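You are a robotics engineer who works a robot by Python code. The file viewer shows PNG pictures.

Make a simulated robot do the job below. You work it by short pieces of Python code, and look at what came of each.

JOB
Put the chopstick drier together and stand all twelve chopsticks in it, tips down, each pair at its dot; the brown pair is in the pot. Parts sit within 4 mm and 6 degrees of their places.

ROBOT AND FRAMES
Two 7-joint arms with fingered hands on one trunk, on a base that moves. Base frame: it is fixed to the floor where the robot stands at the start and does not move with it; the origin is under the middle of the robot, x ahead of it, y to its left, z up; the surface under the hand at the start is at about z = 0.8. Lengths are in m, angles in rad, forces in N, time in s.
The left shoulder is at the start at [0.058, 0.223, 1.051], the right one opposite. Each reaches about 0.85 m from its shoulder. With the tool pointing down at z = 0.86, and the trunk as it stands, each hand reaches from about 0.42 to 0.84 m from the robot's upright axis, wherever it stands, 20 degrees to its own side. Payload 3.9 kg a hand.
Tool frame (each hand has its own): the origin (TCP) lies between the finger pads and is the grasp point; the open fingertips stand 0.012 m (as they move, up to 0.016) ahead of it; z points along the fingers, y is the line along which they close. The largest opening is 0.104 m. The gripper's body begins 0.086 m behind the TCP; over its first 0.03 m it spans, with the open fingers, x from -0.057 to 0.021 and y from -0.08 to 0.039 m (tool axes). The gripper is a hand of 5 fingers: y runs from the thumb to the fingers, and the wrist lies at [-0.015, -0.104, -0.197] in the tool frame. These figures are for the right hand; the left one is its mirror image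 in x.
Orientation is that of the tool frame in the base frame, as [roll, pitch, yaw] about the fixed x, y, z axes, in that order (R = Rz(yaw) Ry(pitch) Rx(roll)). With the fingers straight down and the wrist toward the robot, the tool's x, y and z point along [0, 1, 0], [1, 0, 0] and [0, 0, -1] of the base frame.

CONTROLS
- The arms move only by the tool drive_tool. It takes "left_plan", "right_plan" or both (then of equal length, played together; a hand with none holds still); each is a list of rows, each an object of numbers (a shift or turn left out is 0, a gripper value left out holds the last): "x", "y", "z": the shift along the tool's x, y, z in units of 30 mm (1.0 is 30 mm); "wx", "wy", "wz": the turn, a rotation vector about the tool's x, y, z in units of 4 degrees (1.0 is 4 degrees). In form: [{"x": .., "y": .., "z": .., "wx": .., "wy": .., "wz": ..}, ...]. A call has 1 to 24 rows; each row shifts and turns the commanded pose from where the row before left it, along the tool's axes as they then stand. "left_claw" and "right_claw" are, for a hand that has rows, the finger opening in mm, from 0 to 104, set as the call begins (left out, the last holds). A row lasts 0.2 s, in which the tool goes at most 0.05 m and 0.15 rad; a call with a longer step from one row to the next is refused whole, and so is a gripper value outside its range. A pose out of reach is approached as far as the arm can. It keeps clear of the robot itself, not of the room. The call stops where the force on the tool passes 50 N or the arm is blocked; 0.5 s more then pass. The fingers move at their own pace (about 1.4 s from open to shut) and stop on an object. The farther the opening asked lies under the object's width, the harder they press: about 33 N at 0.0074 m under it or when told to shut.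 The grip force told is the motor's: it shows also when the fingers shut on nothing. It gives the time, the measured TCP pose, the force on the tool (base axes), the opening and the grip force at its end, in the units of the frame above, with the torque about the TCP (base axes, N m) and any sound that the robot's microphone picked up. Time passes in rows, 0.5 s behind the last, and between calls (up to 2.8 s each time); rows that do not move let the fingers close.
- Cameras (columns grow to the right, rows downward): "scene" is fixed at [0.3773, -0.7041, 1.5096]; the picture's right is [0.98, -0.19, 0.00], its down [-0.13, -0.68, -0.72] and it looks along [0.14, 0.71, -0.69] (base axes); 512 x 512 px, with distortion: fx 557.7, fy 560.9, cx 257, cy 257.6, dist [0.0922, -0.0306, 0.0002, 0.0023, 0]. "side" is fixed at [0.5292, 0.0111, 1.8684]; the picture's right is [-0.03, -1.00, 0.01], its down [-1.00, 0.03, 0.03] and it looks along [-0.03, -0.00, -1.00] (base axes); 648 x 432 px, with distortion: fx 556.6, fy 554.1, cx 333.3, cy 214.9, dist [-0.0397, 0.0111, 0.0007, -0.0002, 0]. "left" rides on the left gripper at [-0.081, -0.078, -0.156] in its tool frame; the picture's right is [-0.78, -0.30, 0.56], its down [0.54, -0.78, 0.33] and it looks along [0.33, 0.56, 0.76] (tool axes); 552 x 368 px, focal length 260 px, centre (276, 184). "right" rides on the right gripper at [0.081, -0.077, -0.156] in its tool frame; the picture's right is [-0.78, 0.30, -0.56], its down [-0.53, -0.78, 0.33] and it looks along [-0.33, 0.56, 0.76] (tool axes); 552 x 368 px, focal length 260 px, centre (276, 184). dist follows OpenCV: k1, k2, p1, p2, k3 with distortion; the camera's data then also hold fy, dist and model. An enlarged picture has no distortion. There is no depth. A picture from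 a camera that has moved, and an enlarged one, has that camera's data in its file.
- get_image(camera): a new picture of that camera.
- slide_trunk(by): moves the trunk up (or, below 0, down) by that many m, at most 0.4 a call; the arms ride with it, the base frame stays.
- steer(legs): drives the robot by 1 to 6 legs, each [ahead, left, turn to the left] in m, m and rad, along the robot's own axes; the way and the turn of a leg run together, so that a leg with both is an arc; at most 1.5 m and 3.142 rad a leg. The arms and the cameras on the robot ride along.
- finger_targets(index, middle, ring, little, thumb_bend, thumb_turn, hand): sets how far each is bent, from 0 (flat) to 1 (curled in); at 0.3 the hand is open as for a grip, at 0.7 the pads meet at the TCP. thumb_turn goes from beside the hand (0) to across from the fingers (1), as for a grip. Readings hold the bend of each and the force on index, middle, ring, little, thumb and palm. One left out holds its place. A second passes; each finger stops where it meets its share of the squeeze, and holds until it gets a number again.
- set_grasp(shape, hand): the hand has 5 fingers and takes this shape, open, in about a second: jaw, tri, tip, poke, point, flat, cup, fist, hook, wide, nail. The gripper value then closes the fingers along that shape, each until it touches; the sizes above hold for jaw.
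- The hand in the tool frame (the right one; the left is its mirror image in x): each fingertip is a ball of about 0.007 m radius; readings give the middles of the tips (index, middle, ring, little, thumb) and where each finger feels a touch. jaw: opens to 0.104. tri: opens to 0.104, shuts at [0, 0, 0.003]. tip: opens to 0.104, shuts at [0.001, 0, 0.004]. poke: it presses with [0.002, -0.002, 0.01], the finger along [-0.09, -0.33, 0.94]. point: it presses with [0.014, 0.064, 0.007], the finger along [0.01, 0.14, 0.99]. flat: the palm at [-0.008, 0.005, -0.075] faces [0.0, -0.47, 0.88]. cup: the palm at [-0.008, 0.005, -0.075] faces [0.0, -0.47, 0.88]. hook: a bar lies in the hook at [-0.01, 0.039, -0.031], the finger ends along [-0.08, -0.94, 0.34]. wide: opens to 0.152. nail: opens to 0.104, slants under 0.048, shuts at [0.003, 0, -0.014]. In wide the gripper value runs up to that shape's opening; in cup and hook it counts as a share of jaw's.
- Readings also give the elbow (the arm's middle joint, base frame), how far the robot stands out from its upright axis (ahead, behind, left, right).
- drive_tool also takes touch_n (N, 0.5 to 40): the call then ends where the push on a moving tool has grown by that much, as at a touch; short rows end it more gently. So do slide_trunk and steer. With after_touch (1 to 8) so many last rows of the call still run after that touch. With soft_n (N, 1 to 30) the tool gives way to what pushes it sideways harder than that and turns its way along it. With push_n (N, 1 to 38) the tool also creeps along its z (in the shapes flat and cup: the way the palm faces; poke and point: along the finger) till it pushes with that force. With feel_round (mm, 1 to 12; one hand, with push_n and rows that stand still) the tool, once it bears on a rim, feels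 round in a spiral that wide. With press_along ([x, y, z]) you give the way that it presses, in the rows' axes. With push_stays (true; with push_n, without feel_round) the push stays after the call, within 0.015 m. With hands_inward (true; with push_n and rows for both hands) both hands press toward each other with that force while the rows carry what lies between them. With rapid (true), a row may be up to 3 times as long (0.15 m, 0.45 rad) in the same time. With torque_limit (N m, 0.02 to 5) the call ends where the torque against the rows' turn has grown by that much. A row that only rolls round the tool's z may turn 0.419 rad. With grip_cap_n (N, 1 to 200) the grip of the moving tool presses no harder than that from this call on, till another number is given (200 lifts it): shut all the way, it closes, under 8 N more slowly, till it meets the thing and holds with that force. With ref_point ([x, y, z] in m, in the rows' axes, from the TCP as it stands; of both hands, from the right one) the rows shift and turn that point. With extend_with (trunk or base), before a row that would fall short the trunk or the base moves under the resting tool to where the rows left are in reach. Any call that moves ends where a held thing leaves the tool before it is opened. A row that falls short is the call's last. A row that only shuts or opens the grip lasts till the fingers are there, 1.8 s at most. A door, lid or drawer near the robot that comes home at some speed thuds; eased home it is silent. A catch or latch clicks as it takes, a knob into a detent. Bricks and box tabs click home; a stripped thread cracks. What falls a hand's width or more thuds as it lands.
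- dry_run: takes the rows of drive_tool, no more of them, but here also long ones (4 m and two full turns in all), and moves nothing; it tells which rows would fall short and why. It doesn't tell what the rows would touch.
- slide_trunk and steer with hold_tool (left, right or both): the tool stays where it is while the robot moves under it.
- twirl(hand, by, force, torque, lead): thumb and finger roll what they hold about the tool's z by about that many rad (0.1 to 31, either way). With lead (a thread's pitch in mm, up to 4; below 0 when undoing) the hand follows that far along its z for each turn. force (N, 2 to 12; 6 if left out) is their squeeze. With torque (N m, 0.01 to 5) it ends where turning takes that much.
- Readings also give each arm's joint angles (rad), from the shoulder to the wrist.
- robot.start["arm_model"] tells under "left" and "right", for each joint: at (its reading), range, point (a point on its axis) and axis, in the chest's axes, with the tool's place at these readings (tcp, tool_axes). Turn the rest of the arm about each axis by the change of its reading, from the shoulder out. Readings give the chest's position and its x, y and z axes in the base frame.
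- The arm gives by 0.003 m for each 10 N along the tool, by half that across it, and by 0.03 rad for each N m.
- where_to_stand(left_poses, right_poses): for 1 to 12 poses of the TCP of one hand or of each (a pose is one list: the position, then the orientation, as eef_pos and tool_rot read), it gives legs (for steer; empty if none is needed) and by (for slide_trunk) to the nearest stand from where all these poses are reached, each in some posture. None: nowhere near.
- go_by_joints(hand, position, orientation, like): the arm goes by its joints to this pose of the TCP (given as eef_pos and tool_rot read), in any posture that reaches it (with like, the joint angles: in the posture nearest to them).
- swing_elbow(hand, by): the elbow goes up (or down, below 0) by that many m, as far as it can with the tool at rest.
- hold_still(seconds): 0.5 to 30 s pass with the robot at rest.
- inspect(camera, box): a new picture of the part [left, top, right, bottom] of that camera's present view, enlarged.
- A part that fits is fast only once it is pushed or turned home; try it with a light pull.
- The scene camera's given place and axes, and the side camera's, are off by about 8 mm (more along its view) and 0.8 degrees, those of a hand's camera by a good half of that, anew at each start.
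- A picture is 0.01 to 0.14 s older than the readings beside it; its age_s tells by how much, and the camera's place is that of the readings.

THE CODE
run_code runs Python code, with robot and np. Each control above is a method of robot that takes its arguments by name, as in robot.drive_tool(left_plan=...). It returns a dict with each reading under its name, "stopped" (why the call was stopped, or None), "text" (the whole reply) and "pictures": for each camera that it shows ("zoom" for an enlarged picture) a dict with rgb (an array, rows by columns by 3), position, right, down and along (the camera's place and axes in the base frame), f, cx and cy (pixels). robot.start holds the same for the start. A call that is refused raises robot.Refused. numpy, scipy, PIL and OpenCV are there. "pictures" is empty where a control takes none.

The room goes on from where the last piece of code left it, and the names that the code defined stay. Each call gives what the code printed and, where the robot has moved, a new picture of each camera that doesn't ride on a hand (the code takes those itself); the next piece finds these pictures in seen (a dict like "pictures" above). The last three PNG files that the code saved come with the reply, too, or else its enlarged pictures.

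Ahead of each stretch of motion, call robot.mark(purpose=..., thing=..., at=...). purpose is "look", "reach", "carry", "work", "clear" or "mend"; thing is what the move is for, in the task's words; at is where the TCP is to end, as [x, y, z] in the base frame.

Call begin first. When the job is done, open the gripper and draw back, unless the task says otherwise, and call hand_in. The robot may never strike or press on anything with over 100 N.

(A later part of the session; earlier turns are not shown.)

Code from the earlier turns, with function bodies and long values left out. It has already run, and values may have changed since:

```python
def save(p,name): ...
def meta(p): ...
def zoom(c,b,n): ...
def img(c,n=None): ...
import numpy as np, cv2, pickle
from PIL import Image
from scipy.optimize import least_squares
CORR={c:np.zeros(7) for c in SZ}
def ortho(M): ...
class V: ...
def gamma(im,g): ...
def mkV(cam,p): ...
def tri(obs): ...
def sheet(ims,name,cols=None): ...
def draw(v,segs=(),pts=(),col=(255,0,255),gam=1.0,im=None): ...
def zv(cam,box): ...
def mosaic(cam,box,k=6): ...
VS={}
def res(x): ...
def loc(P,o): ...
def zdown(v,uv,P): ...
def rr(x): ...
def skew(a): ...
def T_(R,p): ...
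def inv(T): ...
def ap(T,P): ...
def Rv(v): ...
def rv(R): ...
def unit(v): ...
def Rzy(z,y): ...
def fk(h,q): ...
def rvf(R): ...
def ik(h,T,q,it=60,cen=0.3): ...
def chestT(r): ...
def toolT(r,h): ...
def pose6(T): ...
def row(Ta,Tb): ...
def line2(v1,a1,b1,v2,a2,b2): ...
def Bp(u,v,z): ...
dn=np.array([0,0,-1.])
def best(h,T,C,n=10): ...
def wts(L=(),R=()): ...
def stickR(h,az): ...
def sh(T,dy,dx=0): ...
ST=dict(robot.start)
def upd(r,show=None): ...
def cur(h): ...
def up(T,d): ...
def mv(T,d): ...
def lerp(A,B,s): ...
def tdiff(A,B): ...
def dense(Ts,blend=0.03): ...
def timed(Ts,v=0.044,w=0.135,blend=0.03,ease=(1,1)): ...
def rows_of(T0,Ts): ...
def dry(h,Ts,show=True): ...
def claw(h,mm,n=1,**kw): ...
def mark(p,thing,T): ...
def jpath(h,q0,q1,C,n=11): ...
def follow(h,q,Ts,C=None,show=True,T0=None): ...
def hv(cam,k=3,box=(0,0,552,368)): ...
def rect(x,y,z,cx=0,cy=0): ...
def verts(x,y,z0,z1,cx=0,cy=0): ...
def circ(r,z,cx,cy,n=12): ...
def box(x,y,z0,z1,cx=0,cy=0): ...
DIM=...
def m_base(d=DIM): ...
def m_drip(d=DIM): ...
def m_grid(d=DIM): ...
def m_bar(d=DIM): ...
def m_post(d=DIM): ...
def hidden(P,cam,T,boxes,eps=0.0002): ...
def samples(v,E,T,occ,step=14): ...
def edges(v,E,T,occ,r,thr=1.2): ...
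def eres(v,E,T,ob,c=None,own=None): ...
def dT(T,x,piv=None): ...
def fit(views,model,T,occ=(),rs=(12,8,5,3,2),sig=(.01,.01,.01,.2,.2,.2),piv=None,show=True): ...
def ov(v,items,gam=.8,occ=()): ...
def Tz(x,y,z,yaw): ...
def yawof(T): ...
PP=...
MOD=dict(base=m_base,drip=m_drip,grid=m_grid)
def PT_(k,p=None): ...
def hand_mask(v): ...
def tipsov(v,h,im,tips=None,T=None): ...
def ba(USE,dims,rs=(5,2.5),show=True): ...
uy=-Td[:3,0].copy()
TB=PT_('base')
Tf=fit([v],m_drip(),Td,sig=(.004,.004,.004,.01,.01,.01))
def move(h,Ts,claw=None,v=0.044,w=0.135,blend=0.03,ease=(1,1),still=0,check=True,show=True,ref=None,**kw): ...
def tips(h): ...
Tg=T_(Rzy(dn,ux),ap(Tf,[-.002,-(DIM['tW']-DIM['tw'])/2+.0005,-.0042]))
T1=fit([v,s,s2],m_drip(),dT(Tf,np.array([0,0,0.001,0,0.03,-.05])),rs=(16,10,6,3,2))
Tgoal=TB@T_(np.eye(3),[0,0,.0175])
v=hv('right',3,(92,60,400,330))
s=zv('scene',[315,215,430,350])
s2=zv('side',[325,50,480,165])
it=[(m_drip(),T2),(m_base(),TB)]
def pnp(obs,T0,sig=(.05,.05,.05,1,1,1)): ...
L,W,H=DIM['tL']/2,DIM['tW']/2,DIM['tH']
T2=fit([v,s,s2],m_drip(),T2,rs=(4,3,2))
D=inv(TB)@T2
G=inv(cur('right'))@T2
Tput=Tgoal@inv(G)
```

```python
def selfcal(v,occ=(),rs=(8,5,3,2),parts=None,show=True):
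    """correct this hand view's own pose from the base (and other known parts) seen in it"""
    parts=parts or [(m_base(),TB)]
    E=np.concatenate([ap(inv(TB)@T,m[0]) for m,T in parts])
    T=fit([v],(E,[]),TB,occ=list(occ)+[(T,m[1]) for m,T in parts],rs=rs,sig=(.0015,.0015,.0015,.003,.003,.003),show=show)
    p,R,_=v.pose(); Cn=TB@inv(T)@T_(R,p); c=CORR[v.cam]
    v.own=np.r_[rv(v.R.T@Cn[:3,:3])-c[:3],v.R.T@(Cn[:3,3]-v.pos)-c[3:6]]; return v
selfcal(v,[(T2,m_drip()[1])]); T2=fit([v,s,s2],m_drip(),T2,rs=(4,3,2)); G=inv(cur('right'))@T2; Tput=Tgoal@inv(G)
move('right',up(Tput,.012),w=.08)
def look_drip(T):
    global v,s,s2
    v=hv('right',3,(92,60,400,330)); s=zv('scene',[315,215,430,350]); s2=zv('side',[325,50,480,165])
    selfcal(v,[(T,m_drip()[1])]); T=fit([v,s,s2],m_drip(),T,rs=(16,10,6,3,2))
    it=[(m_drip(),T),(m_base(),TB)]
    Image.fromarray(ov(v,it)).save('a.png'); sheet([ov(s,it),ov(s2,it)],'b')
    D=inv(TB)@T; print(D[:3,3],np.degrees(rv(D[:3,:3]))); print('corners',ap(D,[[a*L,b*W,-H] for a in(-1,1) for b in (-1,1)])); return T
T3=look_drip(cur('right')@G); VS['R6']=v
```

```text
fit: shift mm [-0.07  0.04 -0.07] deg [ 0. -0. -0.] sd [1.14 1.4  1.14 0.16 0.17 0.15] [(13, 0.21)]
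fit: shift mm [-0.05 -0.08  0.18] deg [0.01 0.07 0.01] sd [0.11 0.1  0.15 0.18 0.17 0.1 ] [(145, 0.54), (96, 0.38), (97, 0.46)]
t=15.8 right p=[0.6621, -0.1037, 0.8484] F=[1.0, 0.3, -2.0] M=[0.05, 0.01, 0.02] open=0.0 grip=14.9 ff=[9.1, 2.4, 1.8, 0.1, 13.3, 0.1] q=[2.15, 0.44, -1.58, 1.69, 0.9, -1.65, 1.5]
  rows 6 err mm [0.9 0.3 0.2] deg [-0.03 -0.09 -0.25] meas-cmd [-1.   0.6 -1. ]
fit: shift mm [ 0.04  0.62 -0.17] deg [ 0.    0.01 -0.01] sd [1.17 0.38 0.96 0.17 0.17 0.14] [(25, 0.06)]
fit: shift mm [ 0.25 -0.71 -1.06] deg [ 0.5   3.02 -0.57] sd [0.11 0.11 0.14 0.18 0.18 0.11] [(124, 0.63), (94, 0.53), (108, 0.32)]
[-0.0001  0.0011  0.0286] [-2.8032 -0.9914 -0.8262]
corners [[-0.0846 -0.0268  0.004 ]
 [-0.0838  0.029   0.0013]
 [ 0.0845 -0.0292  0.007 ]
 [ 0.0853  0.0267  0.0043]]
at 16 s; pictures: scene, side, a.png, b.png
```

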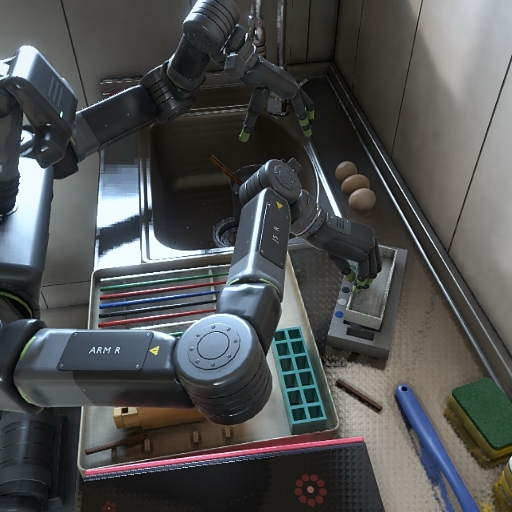

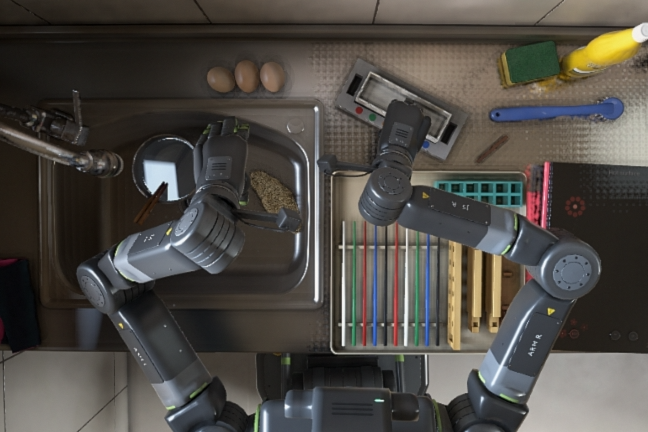

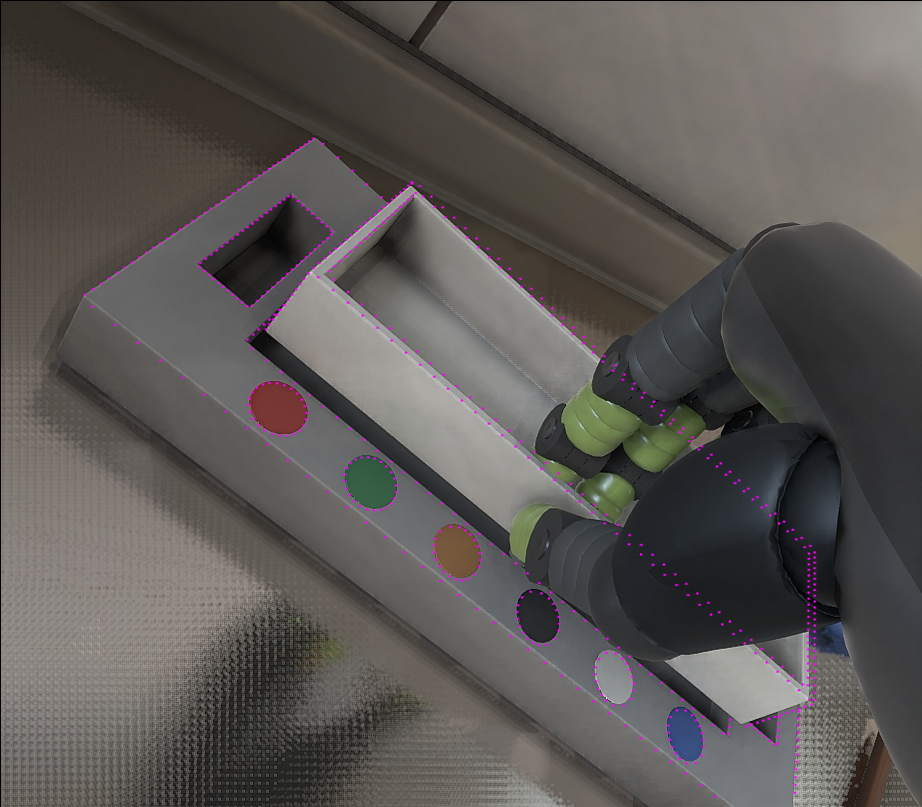

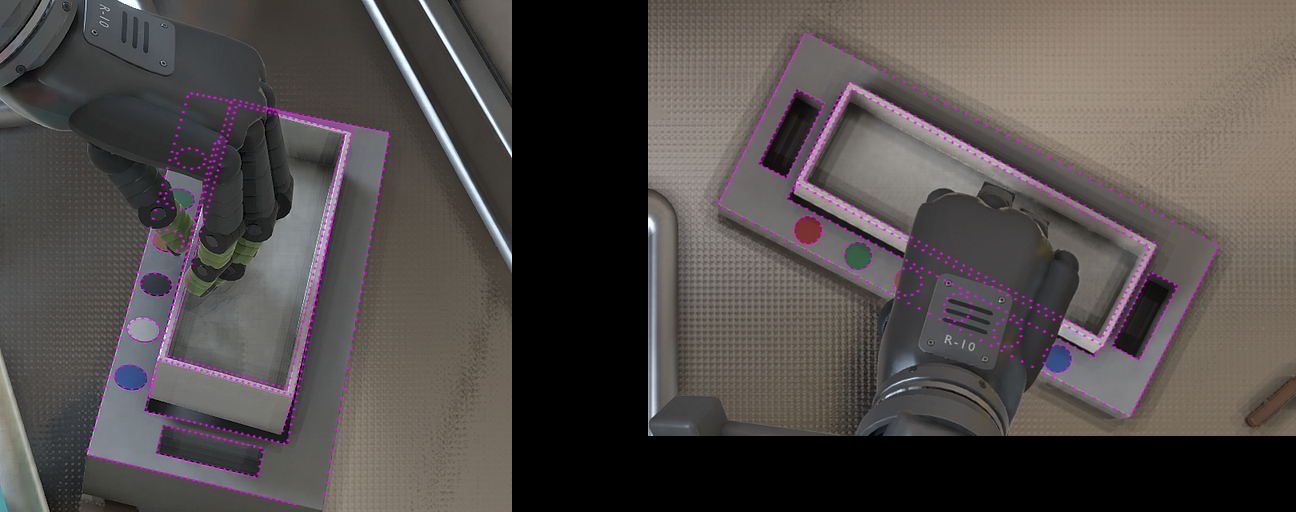

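```python
lib7=r'''
def selfcal(v,occ=(),rs=(8,5,3,2),parts=None,show=True,sig=(.002,.002,.002,.001,.001,.001)):
    parts=parts or [(m_base(),TB)]; oc=list(occ)+[(T,m[1]) for m,T in parts]; sig=np.array(sig); x=np.zeros(6)
    for r in rs:
        v.own=x*sig; obs=[edges(v,m[0],T,oc,r) for m,T in parts]; sc=max(.6,r/4)
        def f(x):
            e=np.concatenate([eres(v,m[0],T,o,None,x*sig) for (m,T),o in zip(parts,obs) if len(o[0])]+[[]])
            return np.r_[np.sign(e)*sc*np.sqrt(np.log1p((e/sc)**2))*.5,x]
        x=least_squares(f,x,method='lm').x
    v.own=x*sig
    if show: print('selfcal',v.cam,(v.own*1000).round(2),sum(len(o[0]) for o in obs),np.median(abs(f(x)[:-6])*2).round(2))
    return v
'''
open('lib7.py','w').write(lib7); exec(lib7)
selfcal(v,[(T3,m_drip()[1])]); T3=fit([v,s,s2],m_drip(),T3,rs=(4,3,2)); D=inv(TB)@T3; print(D[:3,3],np.degrees(rv(D[:3,:3])))
G=inv(cur('right'))@T3; Tput=Tgoal@inv(G)
r=move('right',[up(Tput,.0085),up(Tput,-.001)],v=.004,w=.03,blend=.002,ease=(0,0),touch_n=3)
T4=look_drip(cur('right')@G)
```

```text
selfcal right [ 0.13  0.59 -0.07  0.58  0.52 -0.61] 207 0.16
fit: shift mm [ 0.06 -0.01 -0.57] deg [ 0.11 -0.38  0.02] sd [0.1  0.11 0.14 0.16 0.2  0.1 ] [(125, 0.65), (94, 0.38), (107, 0.24)]
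[-0.0001  0.0012  0.0281] [-2.5235 -0.7115 -0.8066]
STOPPED: stopped in row 4 (right hand): the force on the tool changed by as much as was asked; the commanded pose now lies on the row's line, as far along as the tool got
t=17.2 right p=[0.6616, -0.1036, 0.8412] F=[-0.1, -0.7, 0.4] M=[0.0, 0.06, -0.02] open=0.0 grip=15.5 ff=[9.6, 2.6, 1.8, 0.0, 16.4, 0.1] q=[2.13, 0.46, -1.59, 1.74, 0.85, -1.64, 1.53]
  rows 4 err mm [0.5 0.  5.6] deg [0.01 0.15 0.19] meas-cmd [0. 0. 0.]
selfcal right [-0.69  0.33  0.22 -0.45  0.51 -0.04] 196 0.25
fit: shift mm [ 0.52  0.69 -1.25] deg [0.08 0.95 0.88] sd [0.1  0.1  0.11 0.14 0.17 0.1 ] [(138, 0.43), (91, 0.34), (103, 0.18)]
[-0.0012  0.0006  0.0207] [-1.0096 -0.4482  1.0647]
corners [[-0.0851 -0.0294 -0.0039]
 [-0.0861  0.0265 -0.0049]
 [ 0.0841 -0.0262 -0.0026]
 [ 0.0831  0.0297 -0.0036]]
at 17 s; pictures: scene, side, a.png, b.png
```

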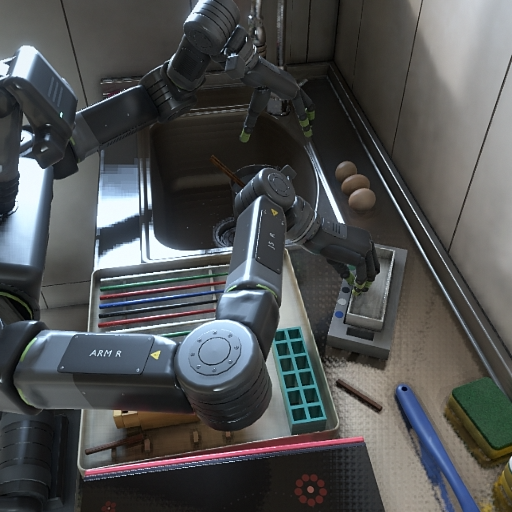

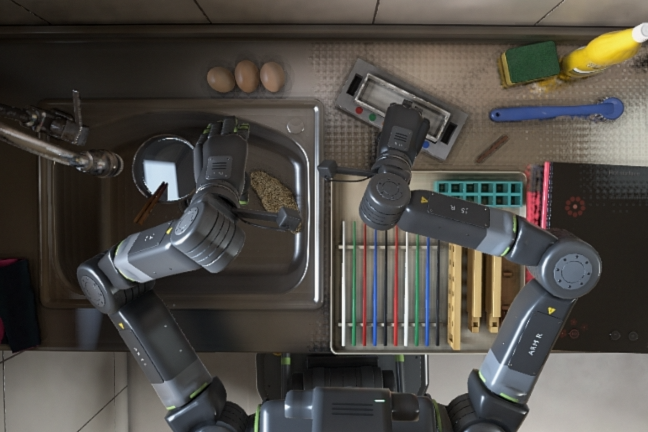

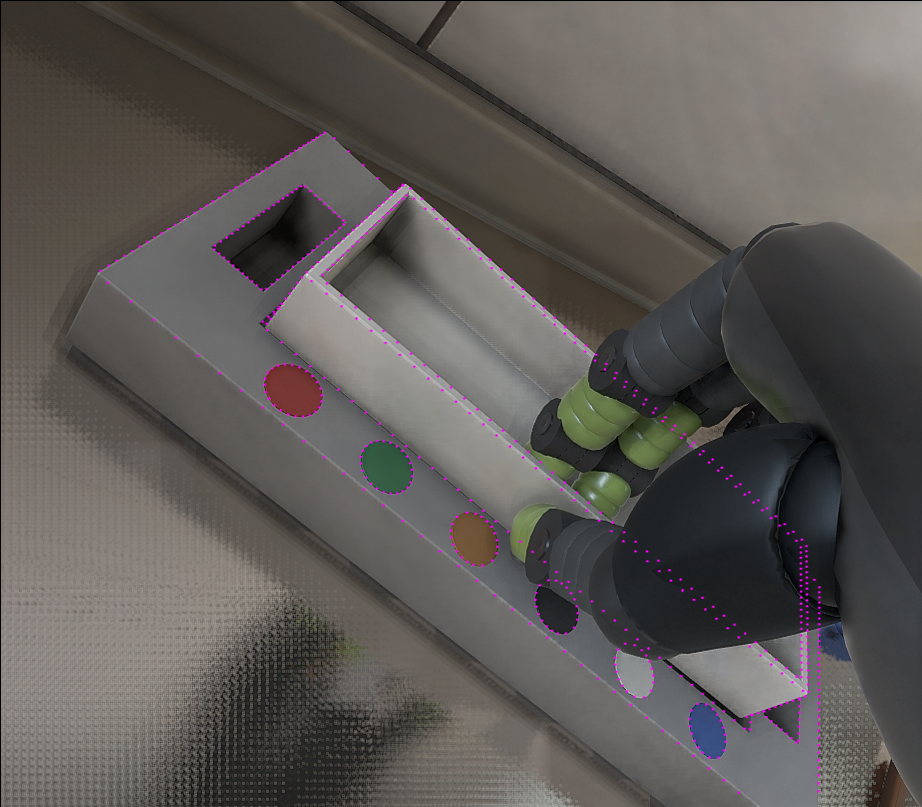

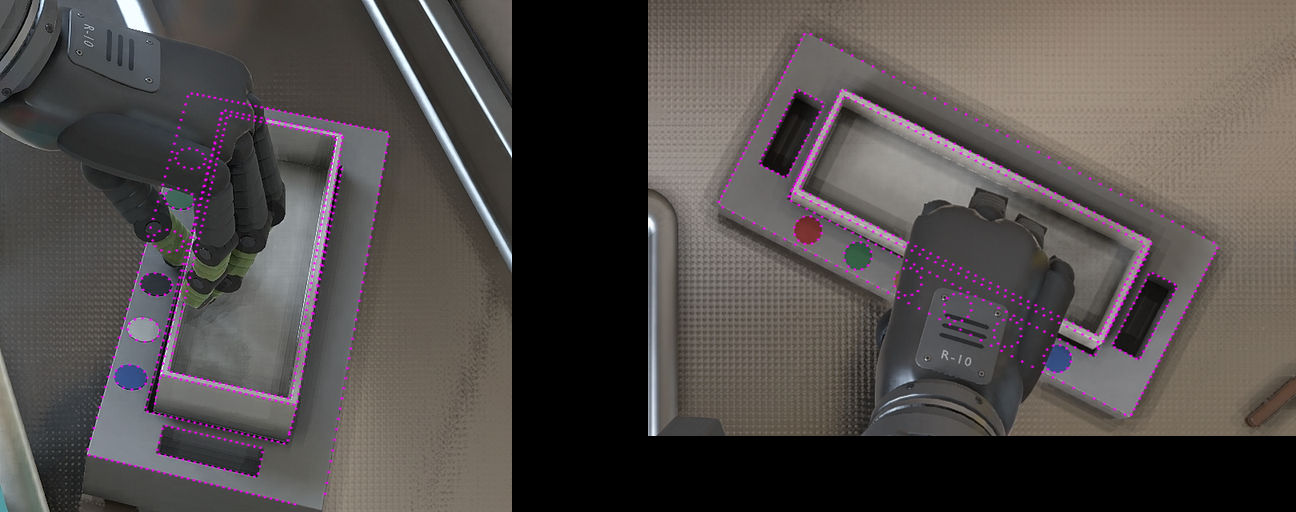

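```python
r=move('right',up(cur('right'),-.0025),v=.003,ease=(0,0),touch_n=5)
mark('clear','drip tray',up(cur('right'),.04))
claw('right',11)
Tgr=PT_('grid'); Tg=T_(Rzy(dn,Tgr[:3,1]),ap(Tgr,[-.007,0,-.002]))
print(Tg[:3,3])
move('right',up(cur('right'),.035),ease=(1,0))
mark('reach','grid',Tg)
move('right',[up(Tg,.06),up(Tg,.025)],claw=57,v=.035,ease=(0,1))
tips('right')
s=zv('scene',[315,215,430,350]); s2=zv('side',[325,50,480,165])
T5=fit([s,s2],m_drip(),Tgoal,rs=(8,5,3,2)); D=inv(TB)@T5; print(D[:3,3],np.degrees(rv(D[:3,:3])))
it=[(m_drip(),T5),(m_base(),TB)]; sheet([ov(s,it),ov(s2,it)],'b')
v=hv('right',3,(92,30,400,330)); VS['R7']=v
Tgf=fit([v],m_grid(),Tgr,rs=(8,5,3,2),sig=(.003,.003,.003,.005,.005,.005))
Image.fromarray(tipsov(v,'right',ov(v,[(m_grid(),Tgf)]))).save('a.png')
```

```text
t=17.7 right p=[0.6618, -0.1034, 0.8412] F=[-0.4, -2.2, 4.3] M=[0.03, 0.09, -0.05] open=0.0 grip=14.7 ff=[12.3, 2.1, 1.8, 0.0, 21.3, 0.1] q=[2.13, 0.46, -1.59, 1.74, 0.84, -1.64, 1.54]
  rows 1 err mm [0.2 0.2 2.5] deg [-0.04 -0.29 -0.16] meas-cmd [0.2 0.2 2.5]
t=20.1 right p=[0.6613, -0.1039, 0.8426] F=[1.0, -0.1, 2.3] M=[0.03, 0.01, -0.02] open=0.0129 grip=0.1 ff=[0.1, 0.0, 0.0, 0.1, 2.4, 0.0] q=[2.13, 0.46, -1.59, 1.74, 0.84, -1.64, 1.53]
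[ 0.5211 -0.2521  0.8332]
t=20.9 right p=[0.6617, -0.1035, 0.8728] F=[0.2, 0.8, 0.1] M=[0.01, 0.02, 0.0] open=0.0128 grip=0.0 ff=[0.1, 0.0, 0.0, 0.0, 0.0, 0.0] q=[2.17, 0.45, -1.54, 1.71, 0.88, -1.66, 1.48]
  rows 2 err mm [ 0.4  0.4 -4.8] deg [0. 0. 0.] meas-cmd [-0.1  0.1 -0.9]
t=23.3 right p=[0.5212, -0.2524, 0.8565] F=[0.5, 0.2, 1.1] M=[-0.02, -0.08, 0.01] open=0.0573 grip=0.1 ff=[0.0, 0.1, 0.0, 0.0, 0.1, 0.0] q=[2.15, 1.13, -1.37, 2.16, 1.31, -1.52, 1.04]
  rows 9 err mm [ 0.1 -0.3 -1.7] deg [ 0.4  -0.22  0.17] meas-cmd [ 0.1 -0.3 -1.7]
tips [[6.1, 36.4, 4.1], [-10.7, 35.9, 4.3], [-26.3, 35.9, 0.8], [-42.7, 38.2, -13.0], [0.5, -36.1, 2.9]] {'right_touch': [None, None, None, None, [0.0046, -0.0152, 0.0116]]}
fit: shift mm [ 0.79  1.11 -1.36] deg [-0.1  -0.07  0.31] sd [0.13 0.17 0.3  0.4  0.68 0.09] [(112, 0.29), (126, 0.27)]
[-0.0014  0.0002  0.0161] [ 0.1088 -0.0603  0.3094]
fit: shift mm [0.36 0.71 0.75] deg [-0.01 -0.08  0.08] sd [0.17 0.14 0.38 0.22 0.23 0.11] [(210, 0.1)]
at 23 s; pictures: scene, side, b.png, a.png
```

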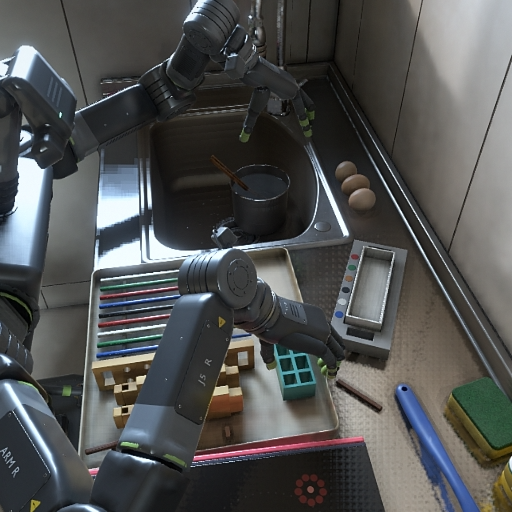

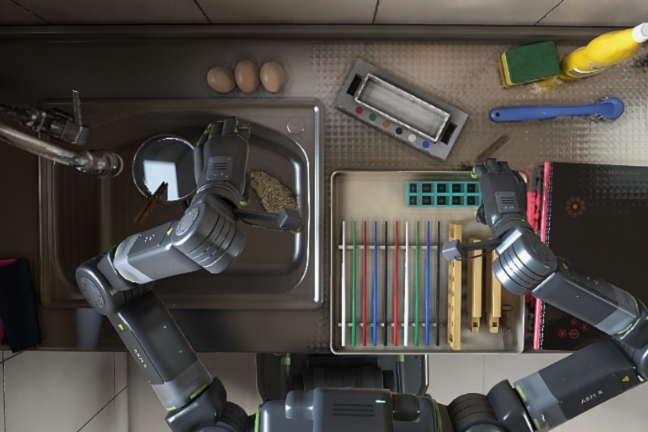

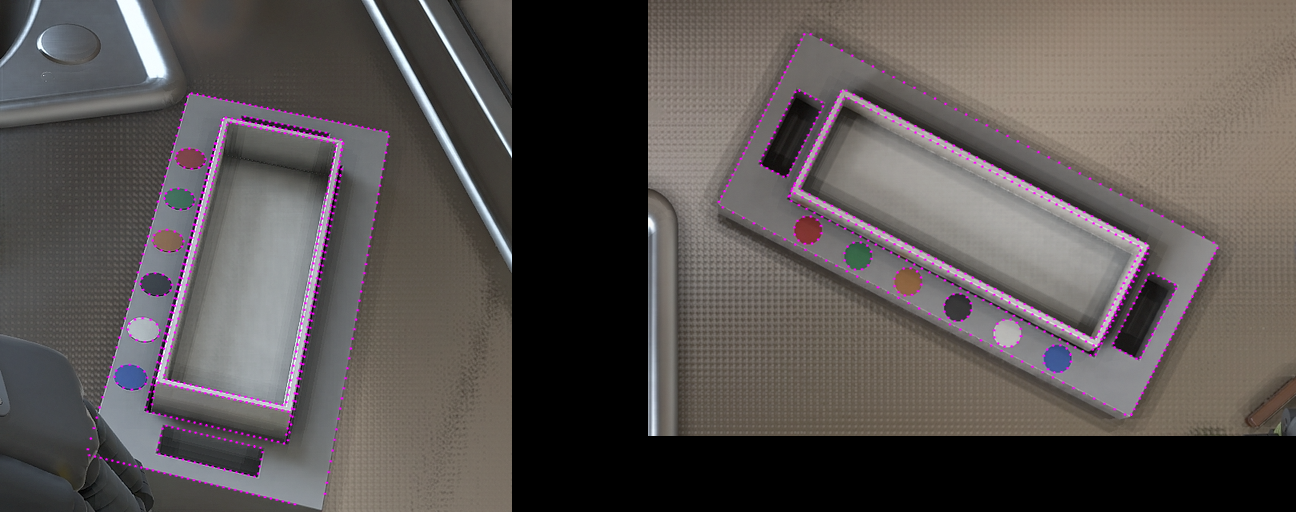

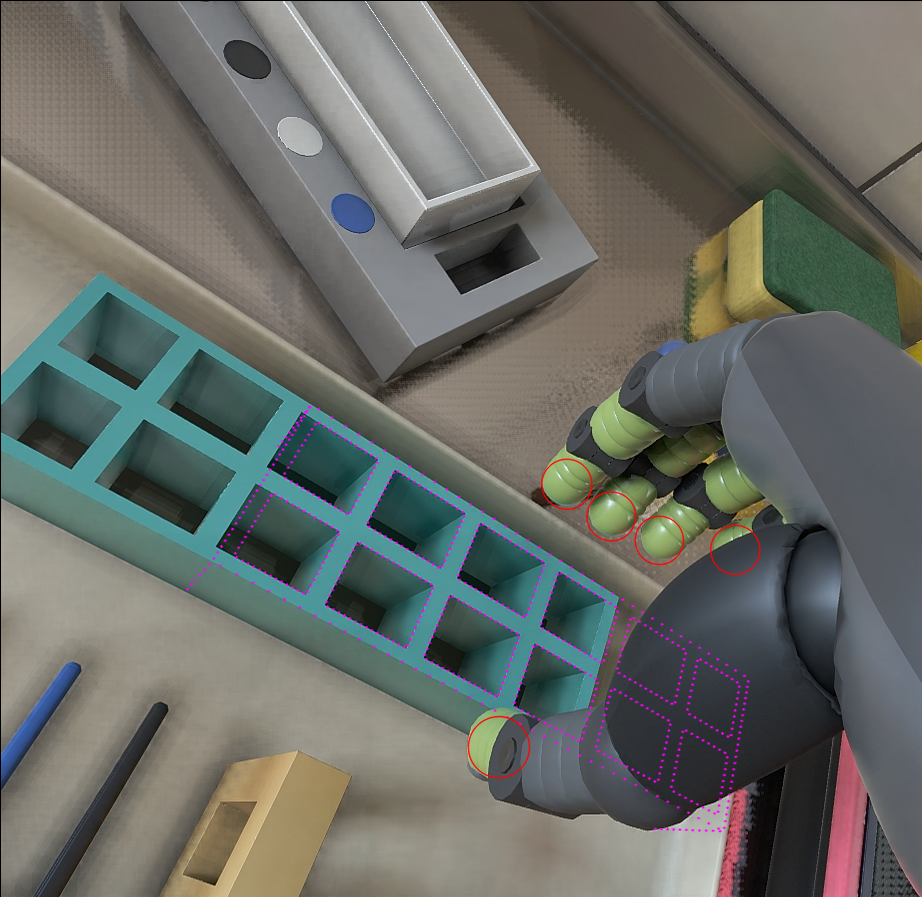

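```python
print(r['text'][:300])
s2=mosaic('side',[325,130,540,360],4); s=mosaic('scene',[75,300,400,470],4)
Tg0=mv(Tgr,.055*uy)
Tgf=fit([v,s2,s],m_grid(),Tg0,rs=(12,8,5,3,2),sig=(.01,.01,.002,.005,.005,.05)); print(Tgf[:3,3]-Tgr[:3,3],np.degrees(yawof(Tgf)-yawof(Tgr)))
Tgv=fit([v],m_grid(),Tgf,rs=(5,3,2),sig=(.003,.003,.003,.005,.005,.005))
it=[(m_grid(),Tgf)]+[(MOD[k](),PT_(k)) for k in ['bar','post1','post2']]
Image.fromarray(ov(s2,it)).save('a.png'); Image.fromarray(ov(s,it)).save('b.png')
```

```text
time: 17.7
left_eef_pos: [0.5798, 0.1575, 0.9748]
left_tool_rot: [-3.138, 0.0, 1.571]
left_force: [0.7, -0.3, -1.0]
left_wrist_torque: [0.02, 0.0, 0.05]
left_opening: 0.1037
left_grasp_force: 0.1
left_shape: jaw
left_bend: [0.3, 0.3, 0.3, 0.3, 0.3, 0.97]
left_finger forces: [0.0, 0.0, 0.0, 0.0, 0.1,
fit: shift mm [0.03 1.95 1.32] deg [0.02 0.13 0.1 ] sd [0.09 0.07 0.2  0.16 0.2  0.08] [(316, 0.17), (126, 1.02), (98, 1.84)]
[0.0016 0.0569 0.0013] 0.0964936384683959
fit: shift mm [ 0.21 -0.06 -0.41] deg [-0.11 -0.09 -0.02] sd [0.09 0.06 0.2  0.16 0.2  0.08] [(320, 0.08)]
at 23 s; pictures: a.png, b.png
```

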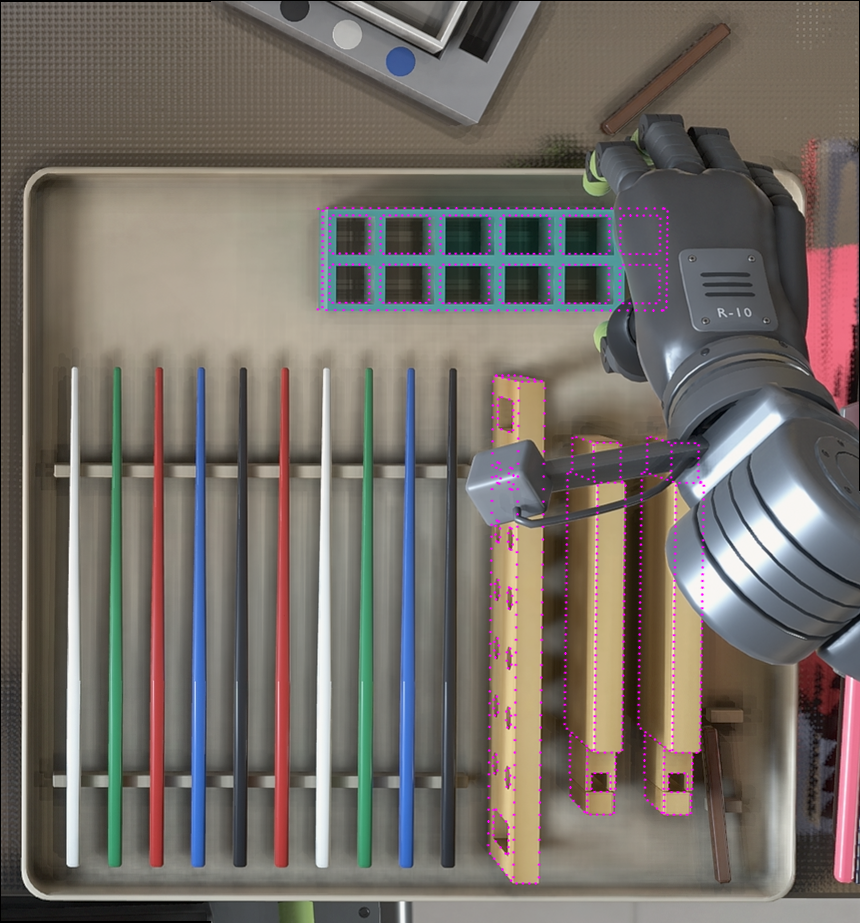

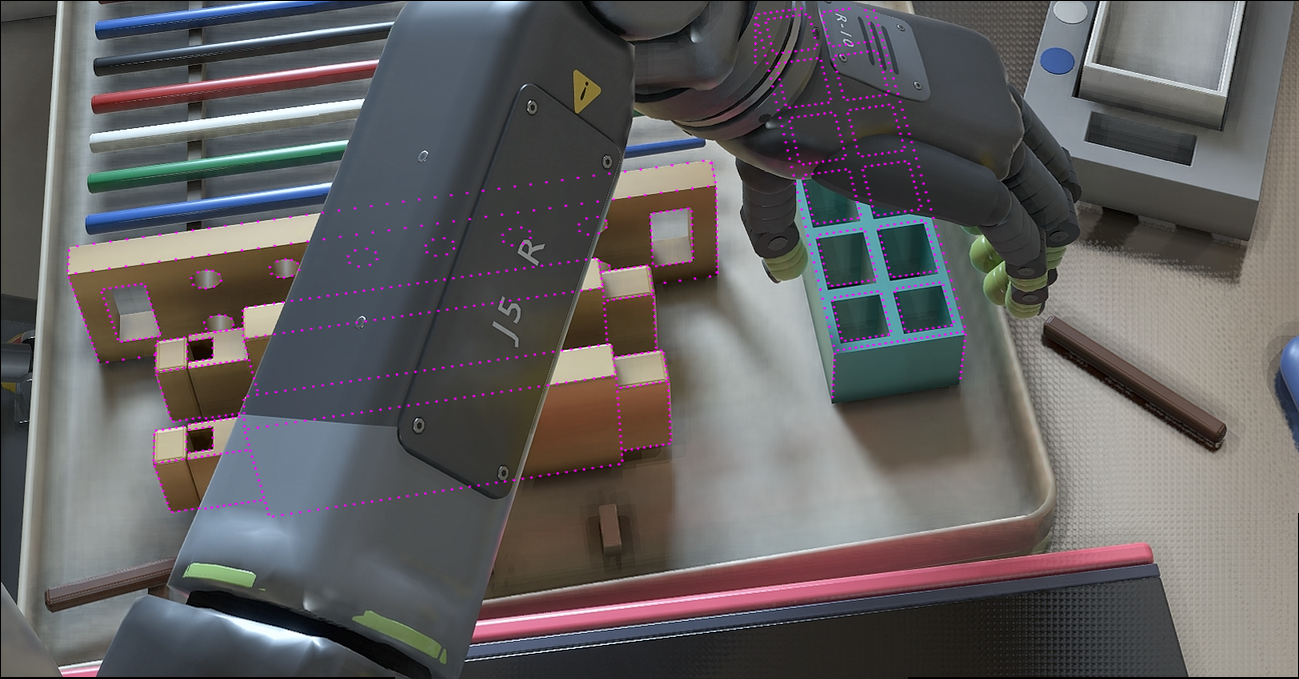

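```python
PP['grid'][:3]=Tgf[:3,3]-[0,0,.0008]
Tg=T_(Rzy(dn,Tgv[:3,1]),ap(Tgv,[-.004,-.0003,-.001])); print(Tg[:3,3])
mark('reach','grid',Tg)
move('right',[up(Tg,.02),Tg],claw=53.5,v=.025,blend=.012,ref='cmd')
claw('right',0,grip_cap_n=15); tips('right')
v=hv('right',3,(92,100,400,330))
T1=fit([v],m_grid(),Tgv,rs=(12,8,5,3,2)); G=inv(cur('right'))@T1; print(ap(inv(G),ST['right_fingertips']))
Image.fromarray(tipsov(v,'right',ov(v,[(m_grid(),T1)]))).save('a.png')
```

```text
[ 0.5226 -0.1982  0.8351]
t=24.8 right p=[0.5226, -0.1995, 0.8344] F=[0.4, 0.9, 0.4] M=[0.04, -0.03, -0.01] open=0.0543 grip=0.0 ff=[0.0, 0.1, 0.1, 0.0, 0.1, 0.0] q=[2.14, 0.99, -1.42, 2.2, 1.24, -1.54, 1.22]
  rows 6 err mm [ 0.  -1.3 -0.7] deg [ 0.28 -0.27 -0.13] meas-cmd [ 0.  -1.3 -0.7]
t=26.1 right p=[0.5226, -0.1996, 0.8343] F=[-0.6, 0.1, 0.0] M=[0.0, -0.03, -0.01] open=0.041 grip=15.3 ff=[8.4, 4.6, 1.6, 0.1, 14.8, 0.1] q=[2.14, 0.99, -1.42, 2.2, 1.24, -1.54, 1.22]
tips [[6.7, 27.1, 4.4], [-11.0, 26.9, 3.8], [-27.7, 26.3, 0.5], [-42.7, 23.9, -11.9], [0.9, -30.2, 2.4]] {'right_touch': [[0.0053, 0.023, 0.004], [-0.011, 0.0224, 0.0035], [-0.0273, 0.0213, 0.0005], None, [0.0009, -0.0252, 0.0028]]}
fit: shift mm [ 0.65 -0.17 -0.69] deg [-0.07  0.12 -2.74] sd [0.13 0.11 0.25 0.22 0.3  0.11] [(235, 0.13)]
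[[-0.0108  0.0258 -0.0052]
 [ 0.0069  0.0264 -0.0048]
 [ 0.0237  0.0266 -0.0017]
 [ 0.0389  0.0248  0.0106]
 [-0.0022 -0.0312 -0.0037]]
at 26 s; pictures: scene, side, a.png
```

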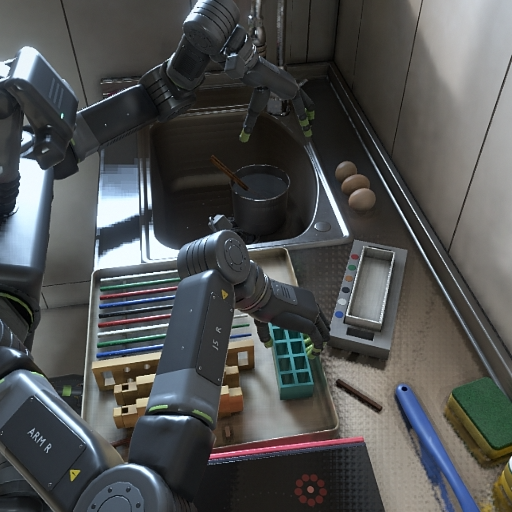

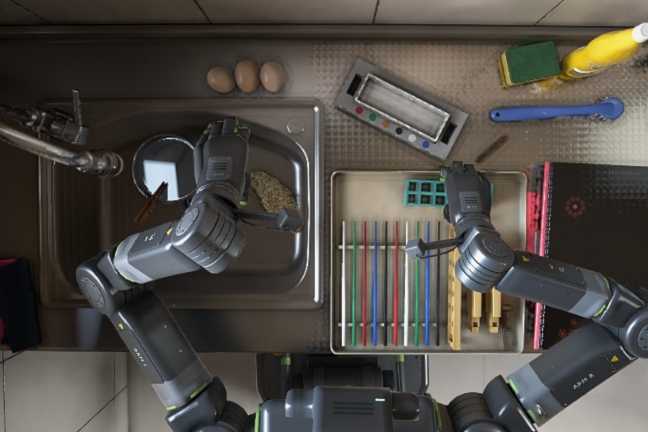

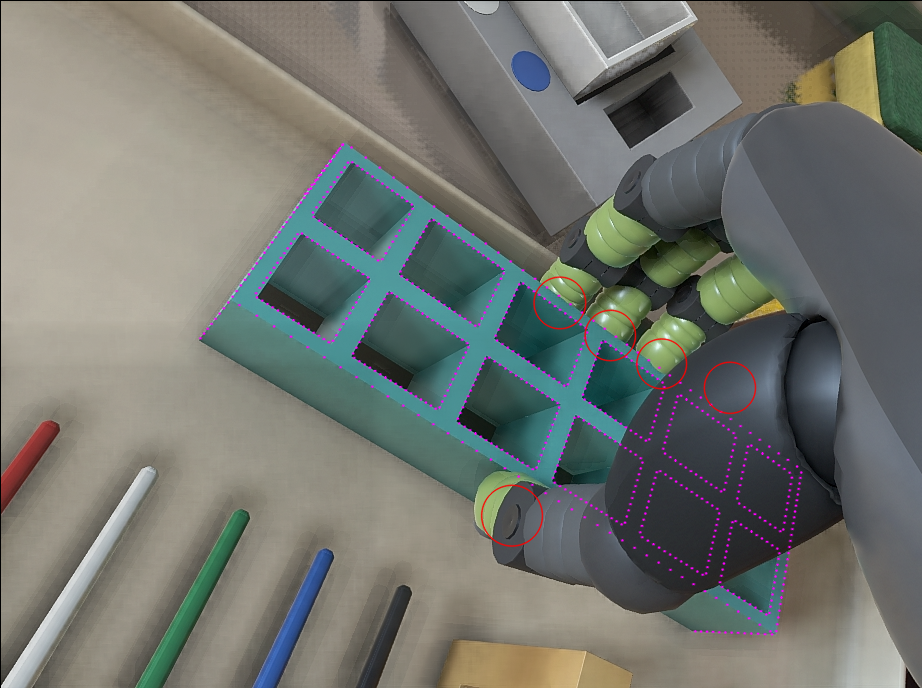

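```python
TD=T5.copy(); TD[:3,:3]=Rv([0,0,yawof(T5)]); Tgoal=up(TD,.0105)
Tput=Tgoal@inv(G); print(Tput[:3,3])
mark('carry','grid',Tput)
move('right',[up(cur('right'),.06),up(Tput,.05),up(Tput,.030)],blend=.025)
def look(model,T,others,boxv=(92,60,400,330),rs=(16,10,6,3,2),h='right'):
    global v,s,s2
    v=hv(h,3,boxv); s=zv('scene',[315,215,430,350]); s2=zv('side',[325,50,480,165])
    oc=[(To,m[1]) for m,To in others]
    selfcal(v,[(T,model[1])],parts=others); T=fit([v,s,s2],model,T,rs=rs,occ=oc)
    it=[(model,T)]+others
    Image.fromarray(ov(v,it)).save('a.png'); sheet([ov(s,it),ov(s2,it)],'b'); return T
oth=[(m_base(),TB),(m_drip(),TD)]
def rep(T):
    D=inv(TD)@T; print((D[:3,3]*1000).round(1),np.degrees(rv(D[:3,:3])).round(2)); print('corners',(ap(D,[[a*DIM['gL']/2,b*DIM['gW']/2,-.032] for a in(-1,1) for b in (-1,1)])*1000).round(1).tolist(),'inner',DIM['tL']/2-DIM['tw'],DIM['tW']/2-DIM['tw'])
T2=look(m_grid(),cur('right')@G,oth); rep(T2); VS['R8']=v
```

```text
[ 0.6855 -0.1143  0.8525]
t=29.1 right p=[0.6846, -0.1149, 0.8829] F=[-0.8, -0.1, -0.4] M=[0.01, 0.03, -0.02] open=0.0407 grip=14.5 ff=[8.0, 4.9, 2.1, 0.0, 15.0, 0.0] q=[2.22, 0.39, -1.52, 1.38, 1.15, -1.66, 1.37]
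  rows 9 err mm [-0.9 -0.6  0.4] deg [ 0.04 -0.09  0.33] meas-cmd [-0.9 -0.6  0.4]
selfcal right [ 0.15 -0.06  0.6  -1.   -0.74  0.16] 311 0.35
fit: shift mm [-2.31  0.7  -0.45] deg [-0.15  0.25  1.25] sd [0.06 0.07 0.12 0.21 0.22 0.08] [(231, 0.17), (132, 0.23), (125, 0.31)]
[ 1.4 -2.9 40.5] [-0.08 -0.17  1.57]
corners [[-78.4, -29.0, 8.3], [-79.7, 18.7, 8.2], [82.8, -24.6, 8.8], [81.5, 23.1, 8.7]] inner 0.08184369814147989 0.025193450513493195
at 29 s; pictures: scene, side, a.png, b.png
```

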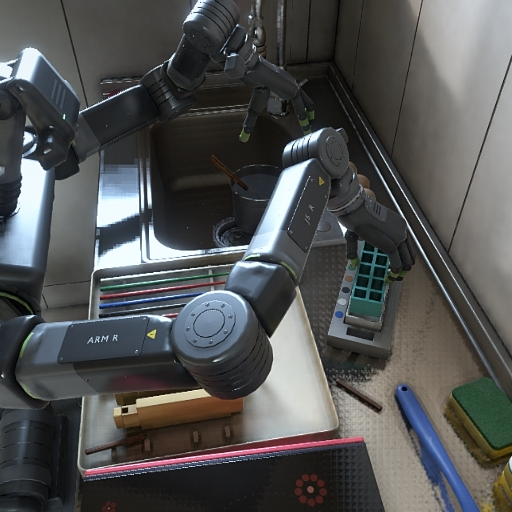

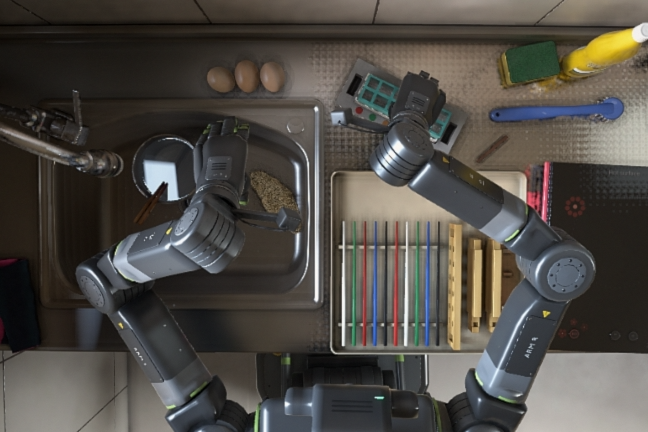

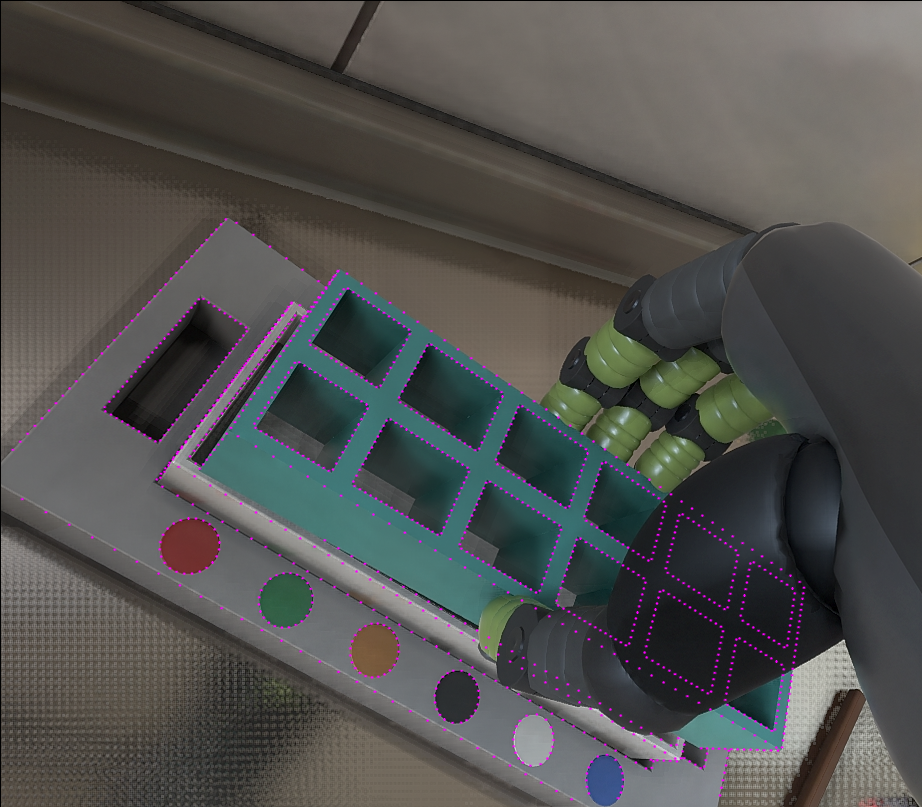

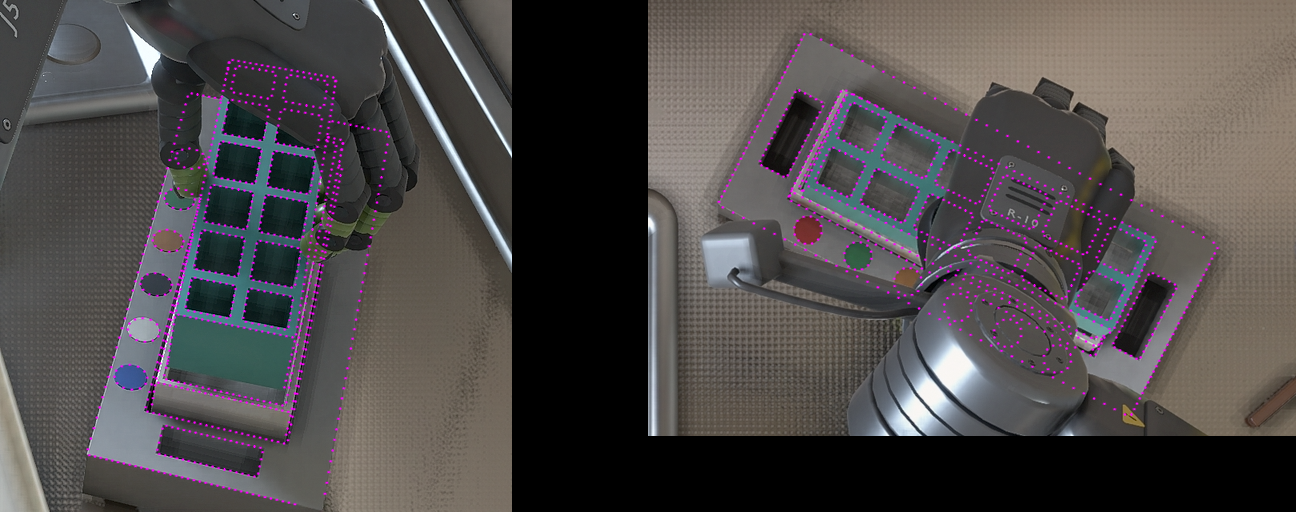

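```python
G=inv(cur('right'))@T2; Tput=Tgoal@inv(G)
move('right',up(Tput,.024),v=.004,w=.03)
T3=look(m_grid(),cur('right')@G,oth,rs=(6,3,2)); rep(T3)
```

```text
t=30.4 right p=[0.6889, -0.115, 0.8771] F=[-0.5, -0.3, -1.9] M=[-0.01, -0.01, 0.01] open=0.04 grip=15.0 ff=[8.3, 5.0, 1.6, 0.1, 14.9, 0.1] q=[2.21, 0.38, -1.52, 1.37, 1.14, -1.66, 1.4]
  rows 5 err mm [1.  0.1 0.2] deg [ 0.27 -0.23 -0.26] meas-cmd [ 0.1 -0.5  0.6]
selfcal right [ 0.53 -0.11  0.38 -0.32 -0.28  0.71] 230 0.5
fit: shift mm [-0.84 -0.42  0.76] deg [-0.1   0.31  0.49] sd [0.08 0.07 0.13 0.27 0.39 0.09] [(113, 0.28), (128, 0.11), (124, 0.28)]
[ 0.2  0.3 35.4] [-0.16  0.11  0.23]
corners [[-80.4, -24.0, 3.6], [-80.6, 23.7, 3.5], [80.8, -23.3, 3.3], [80.7, 24.4, 3.2]] inner 0.08184369814147989 0.025193450513493195
at 30 s; pictures: scene, side, a.png, b.png
```

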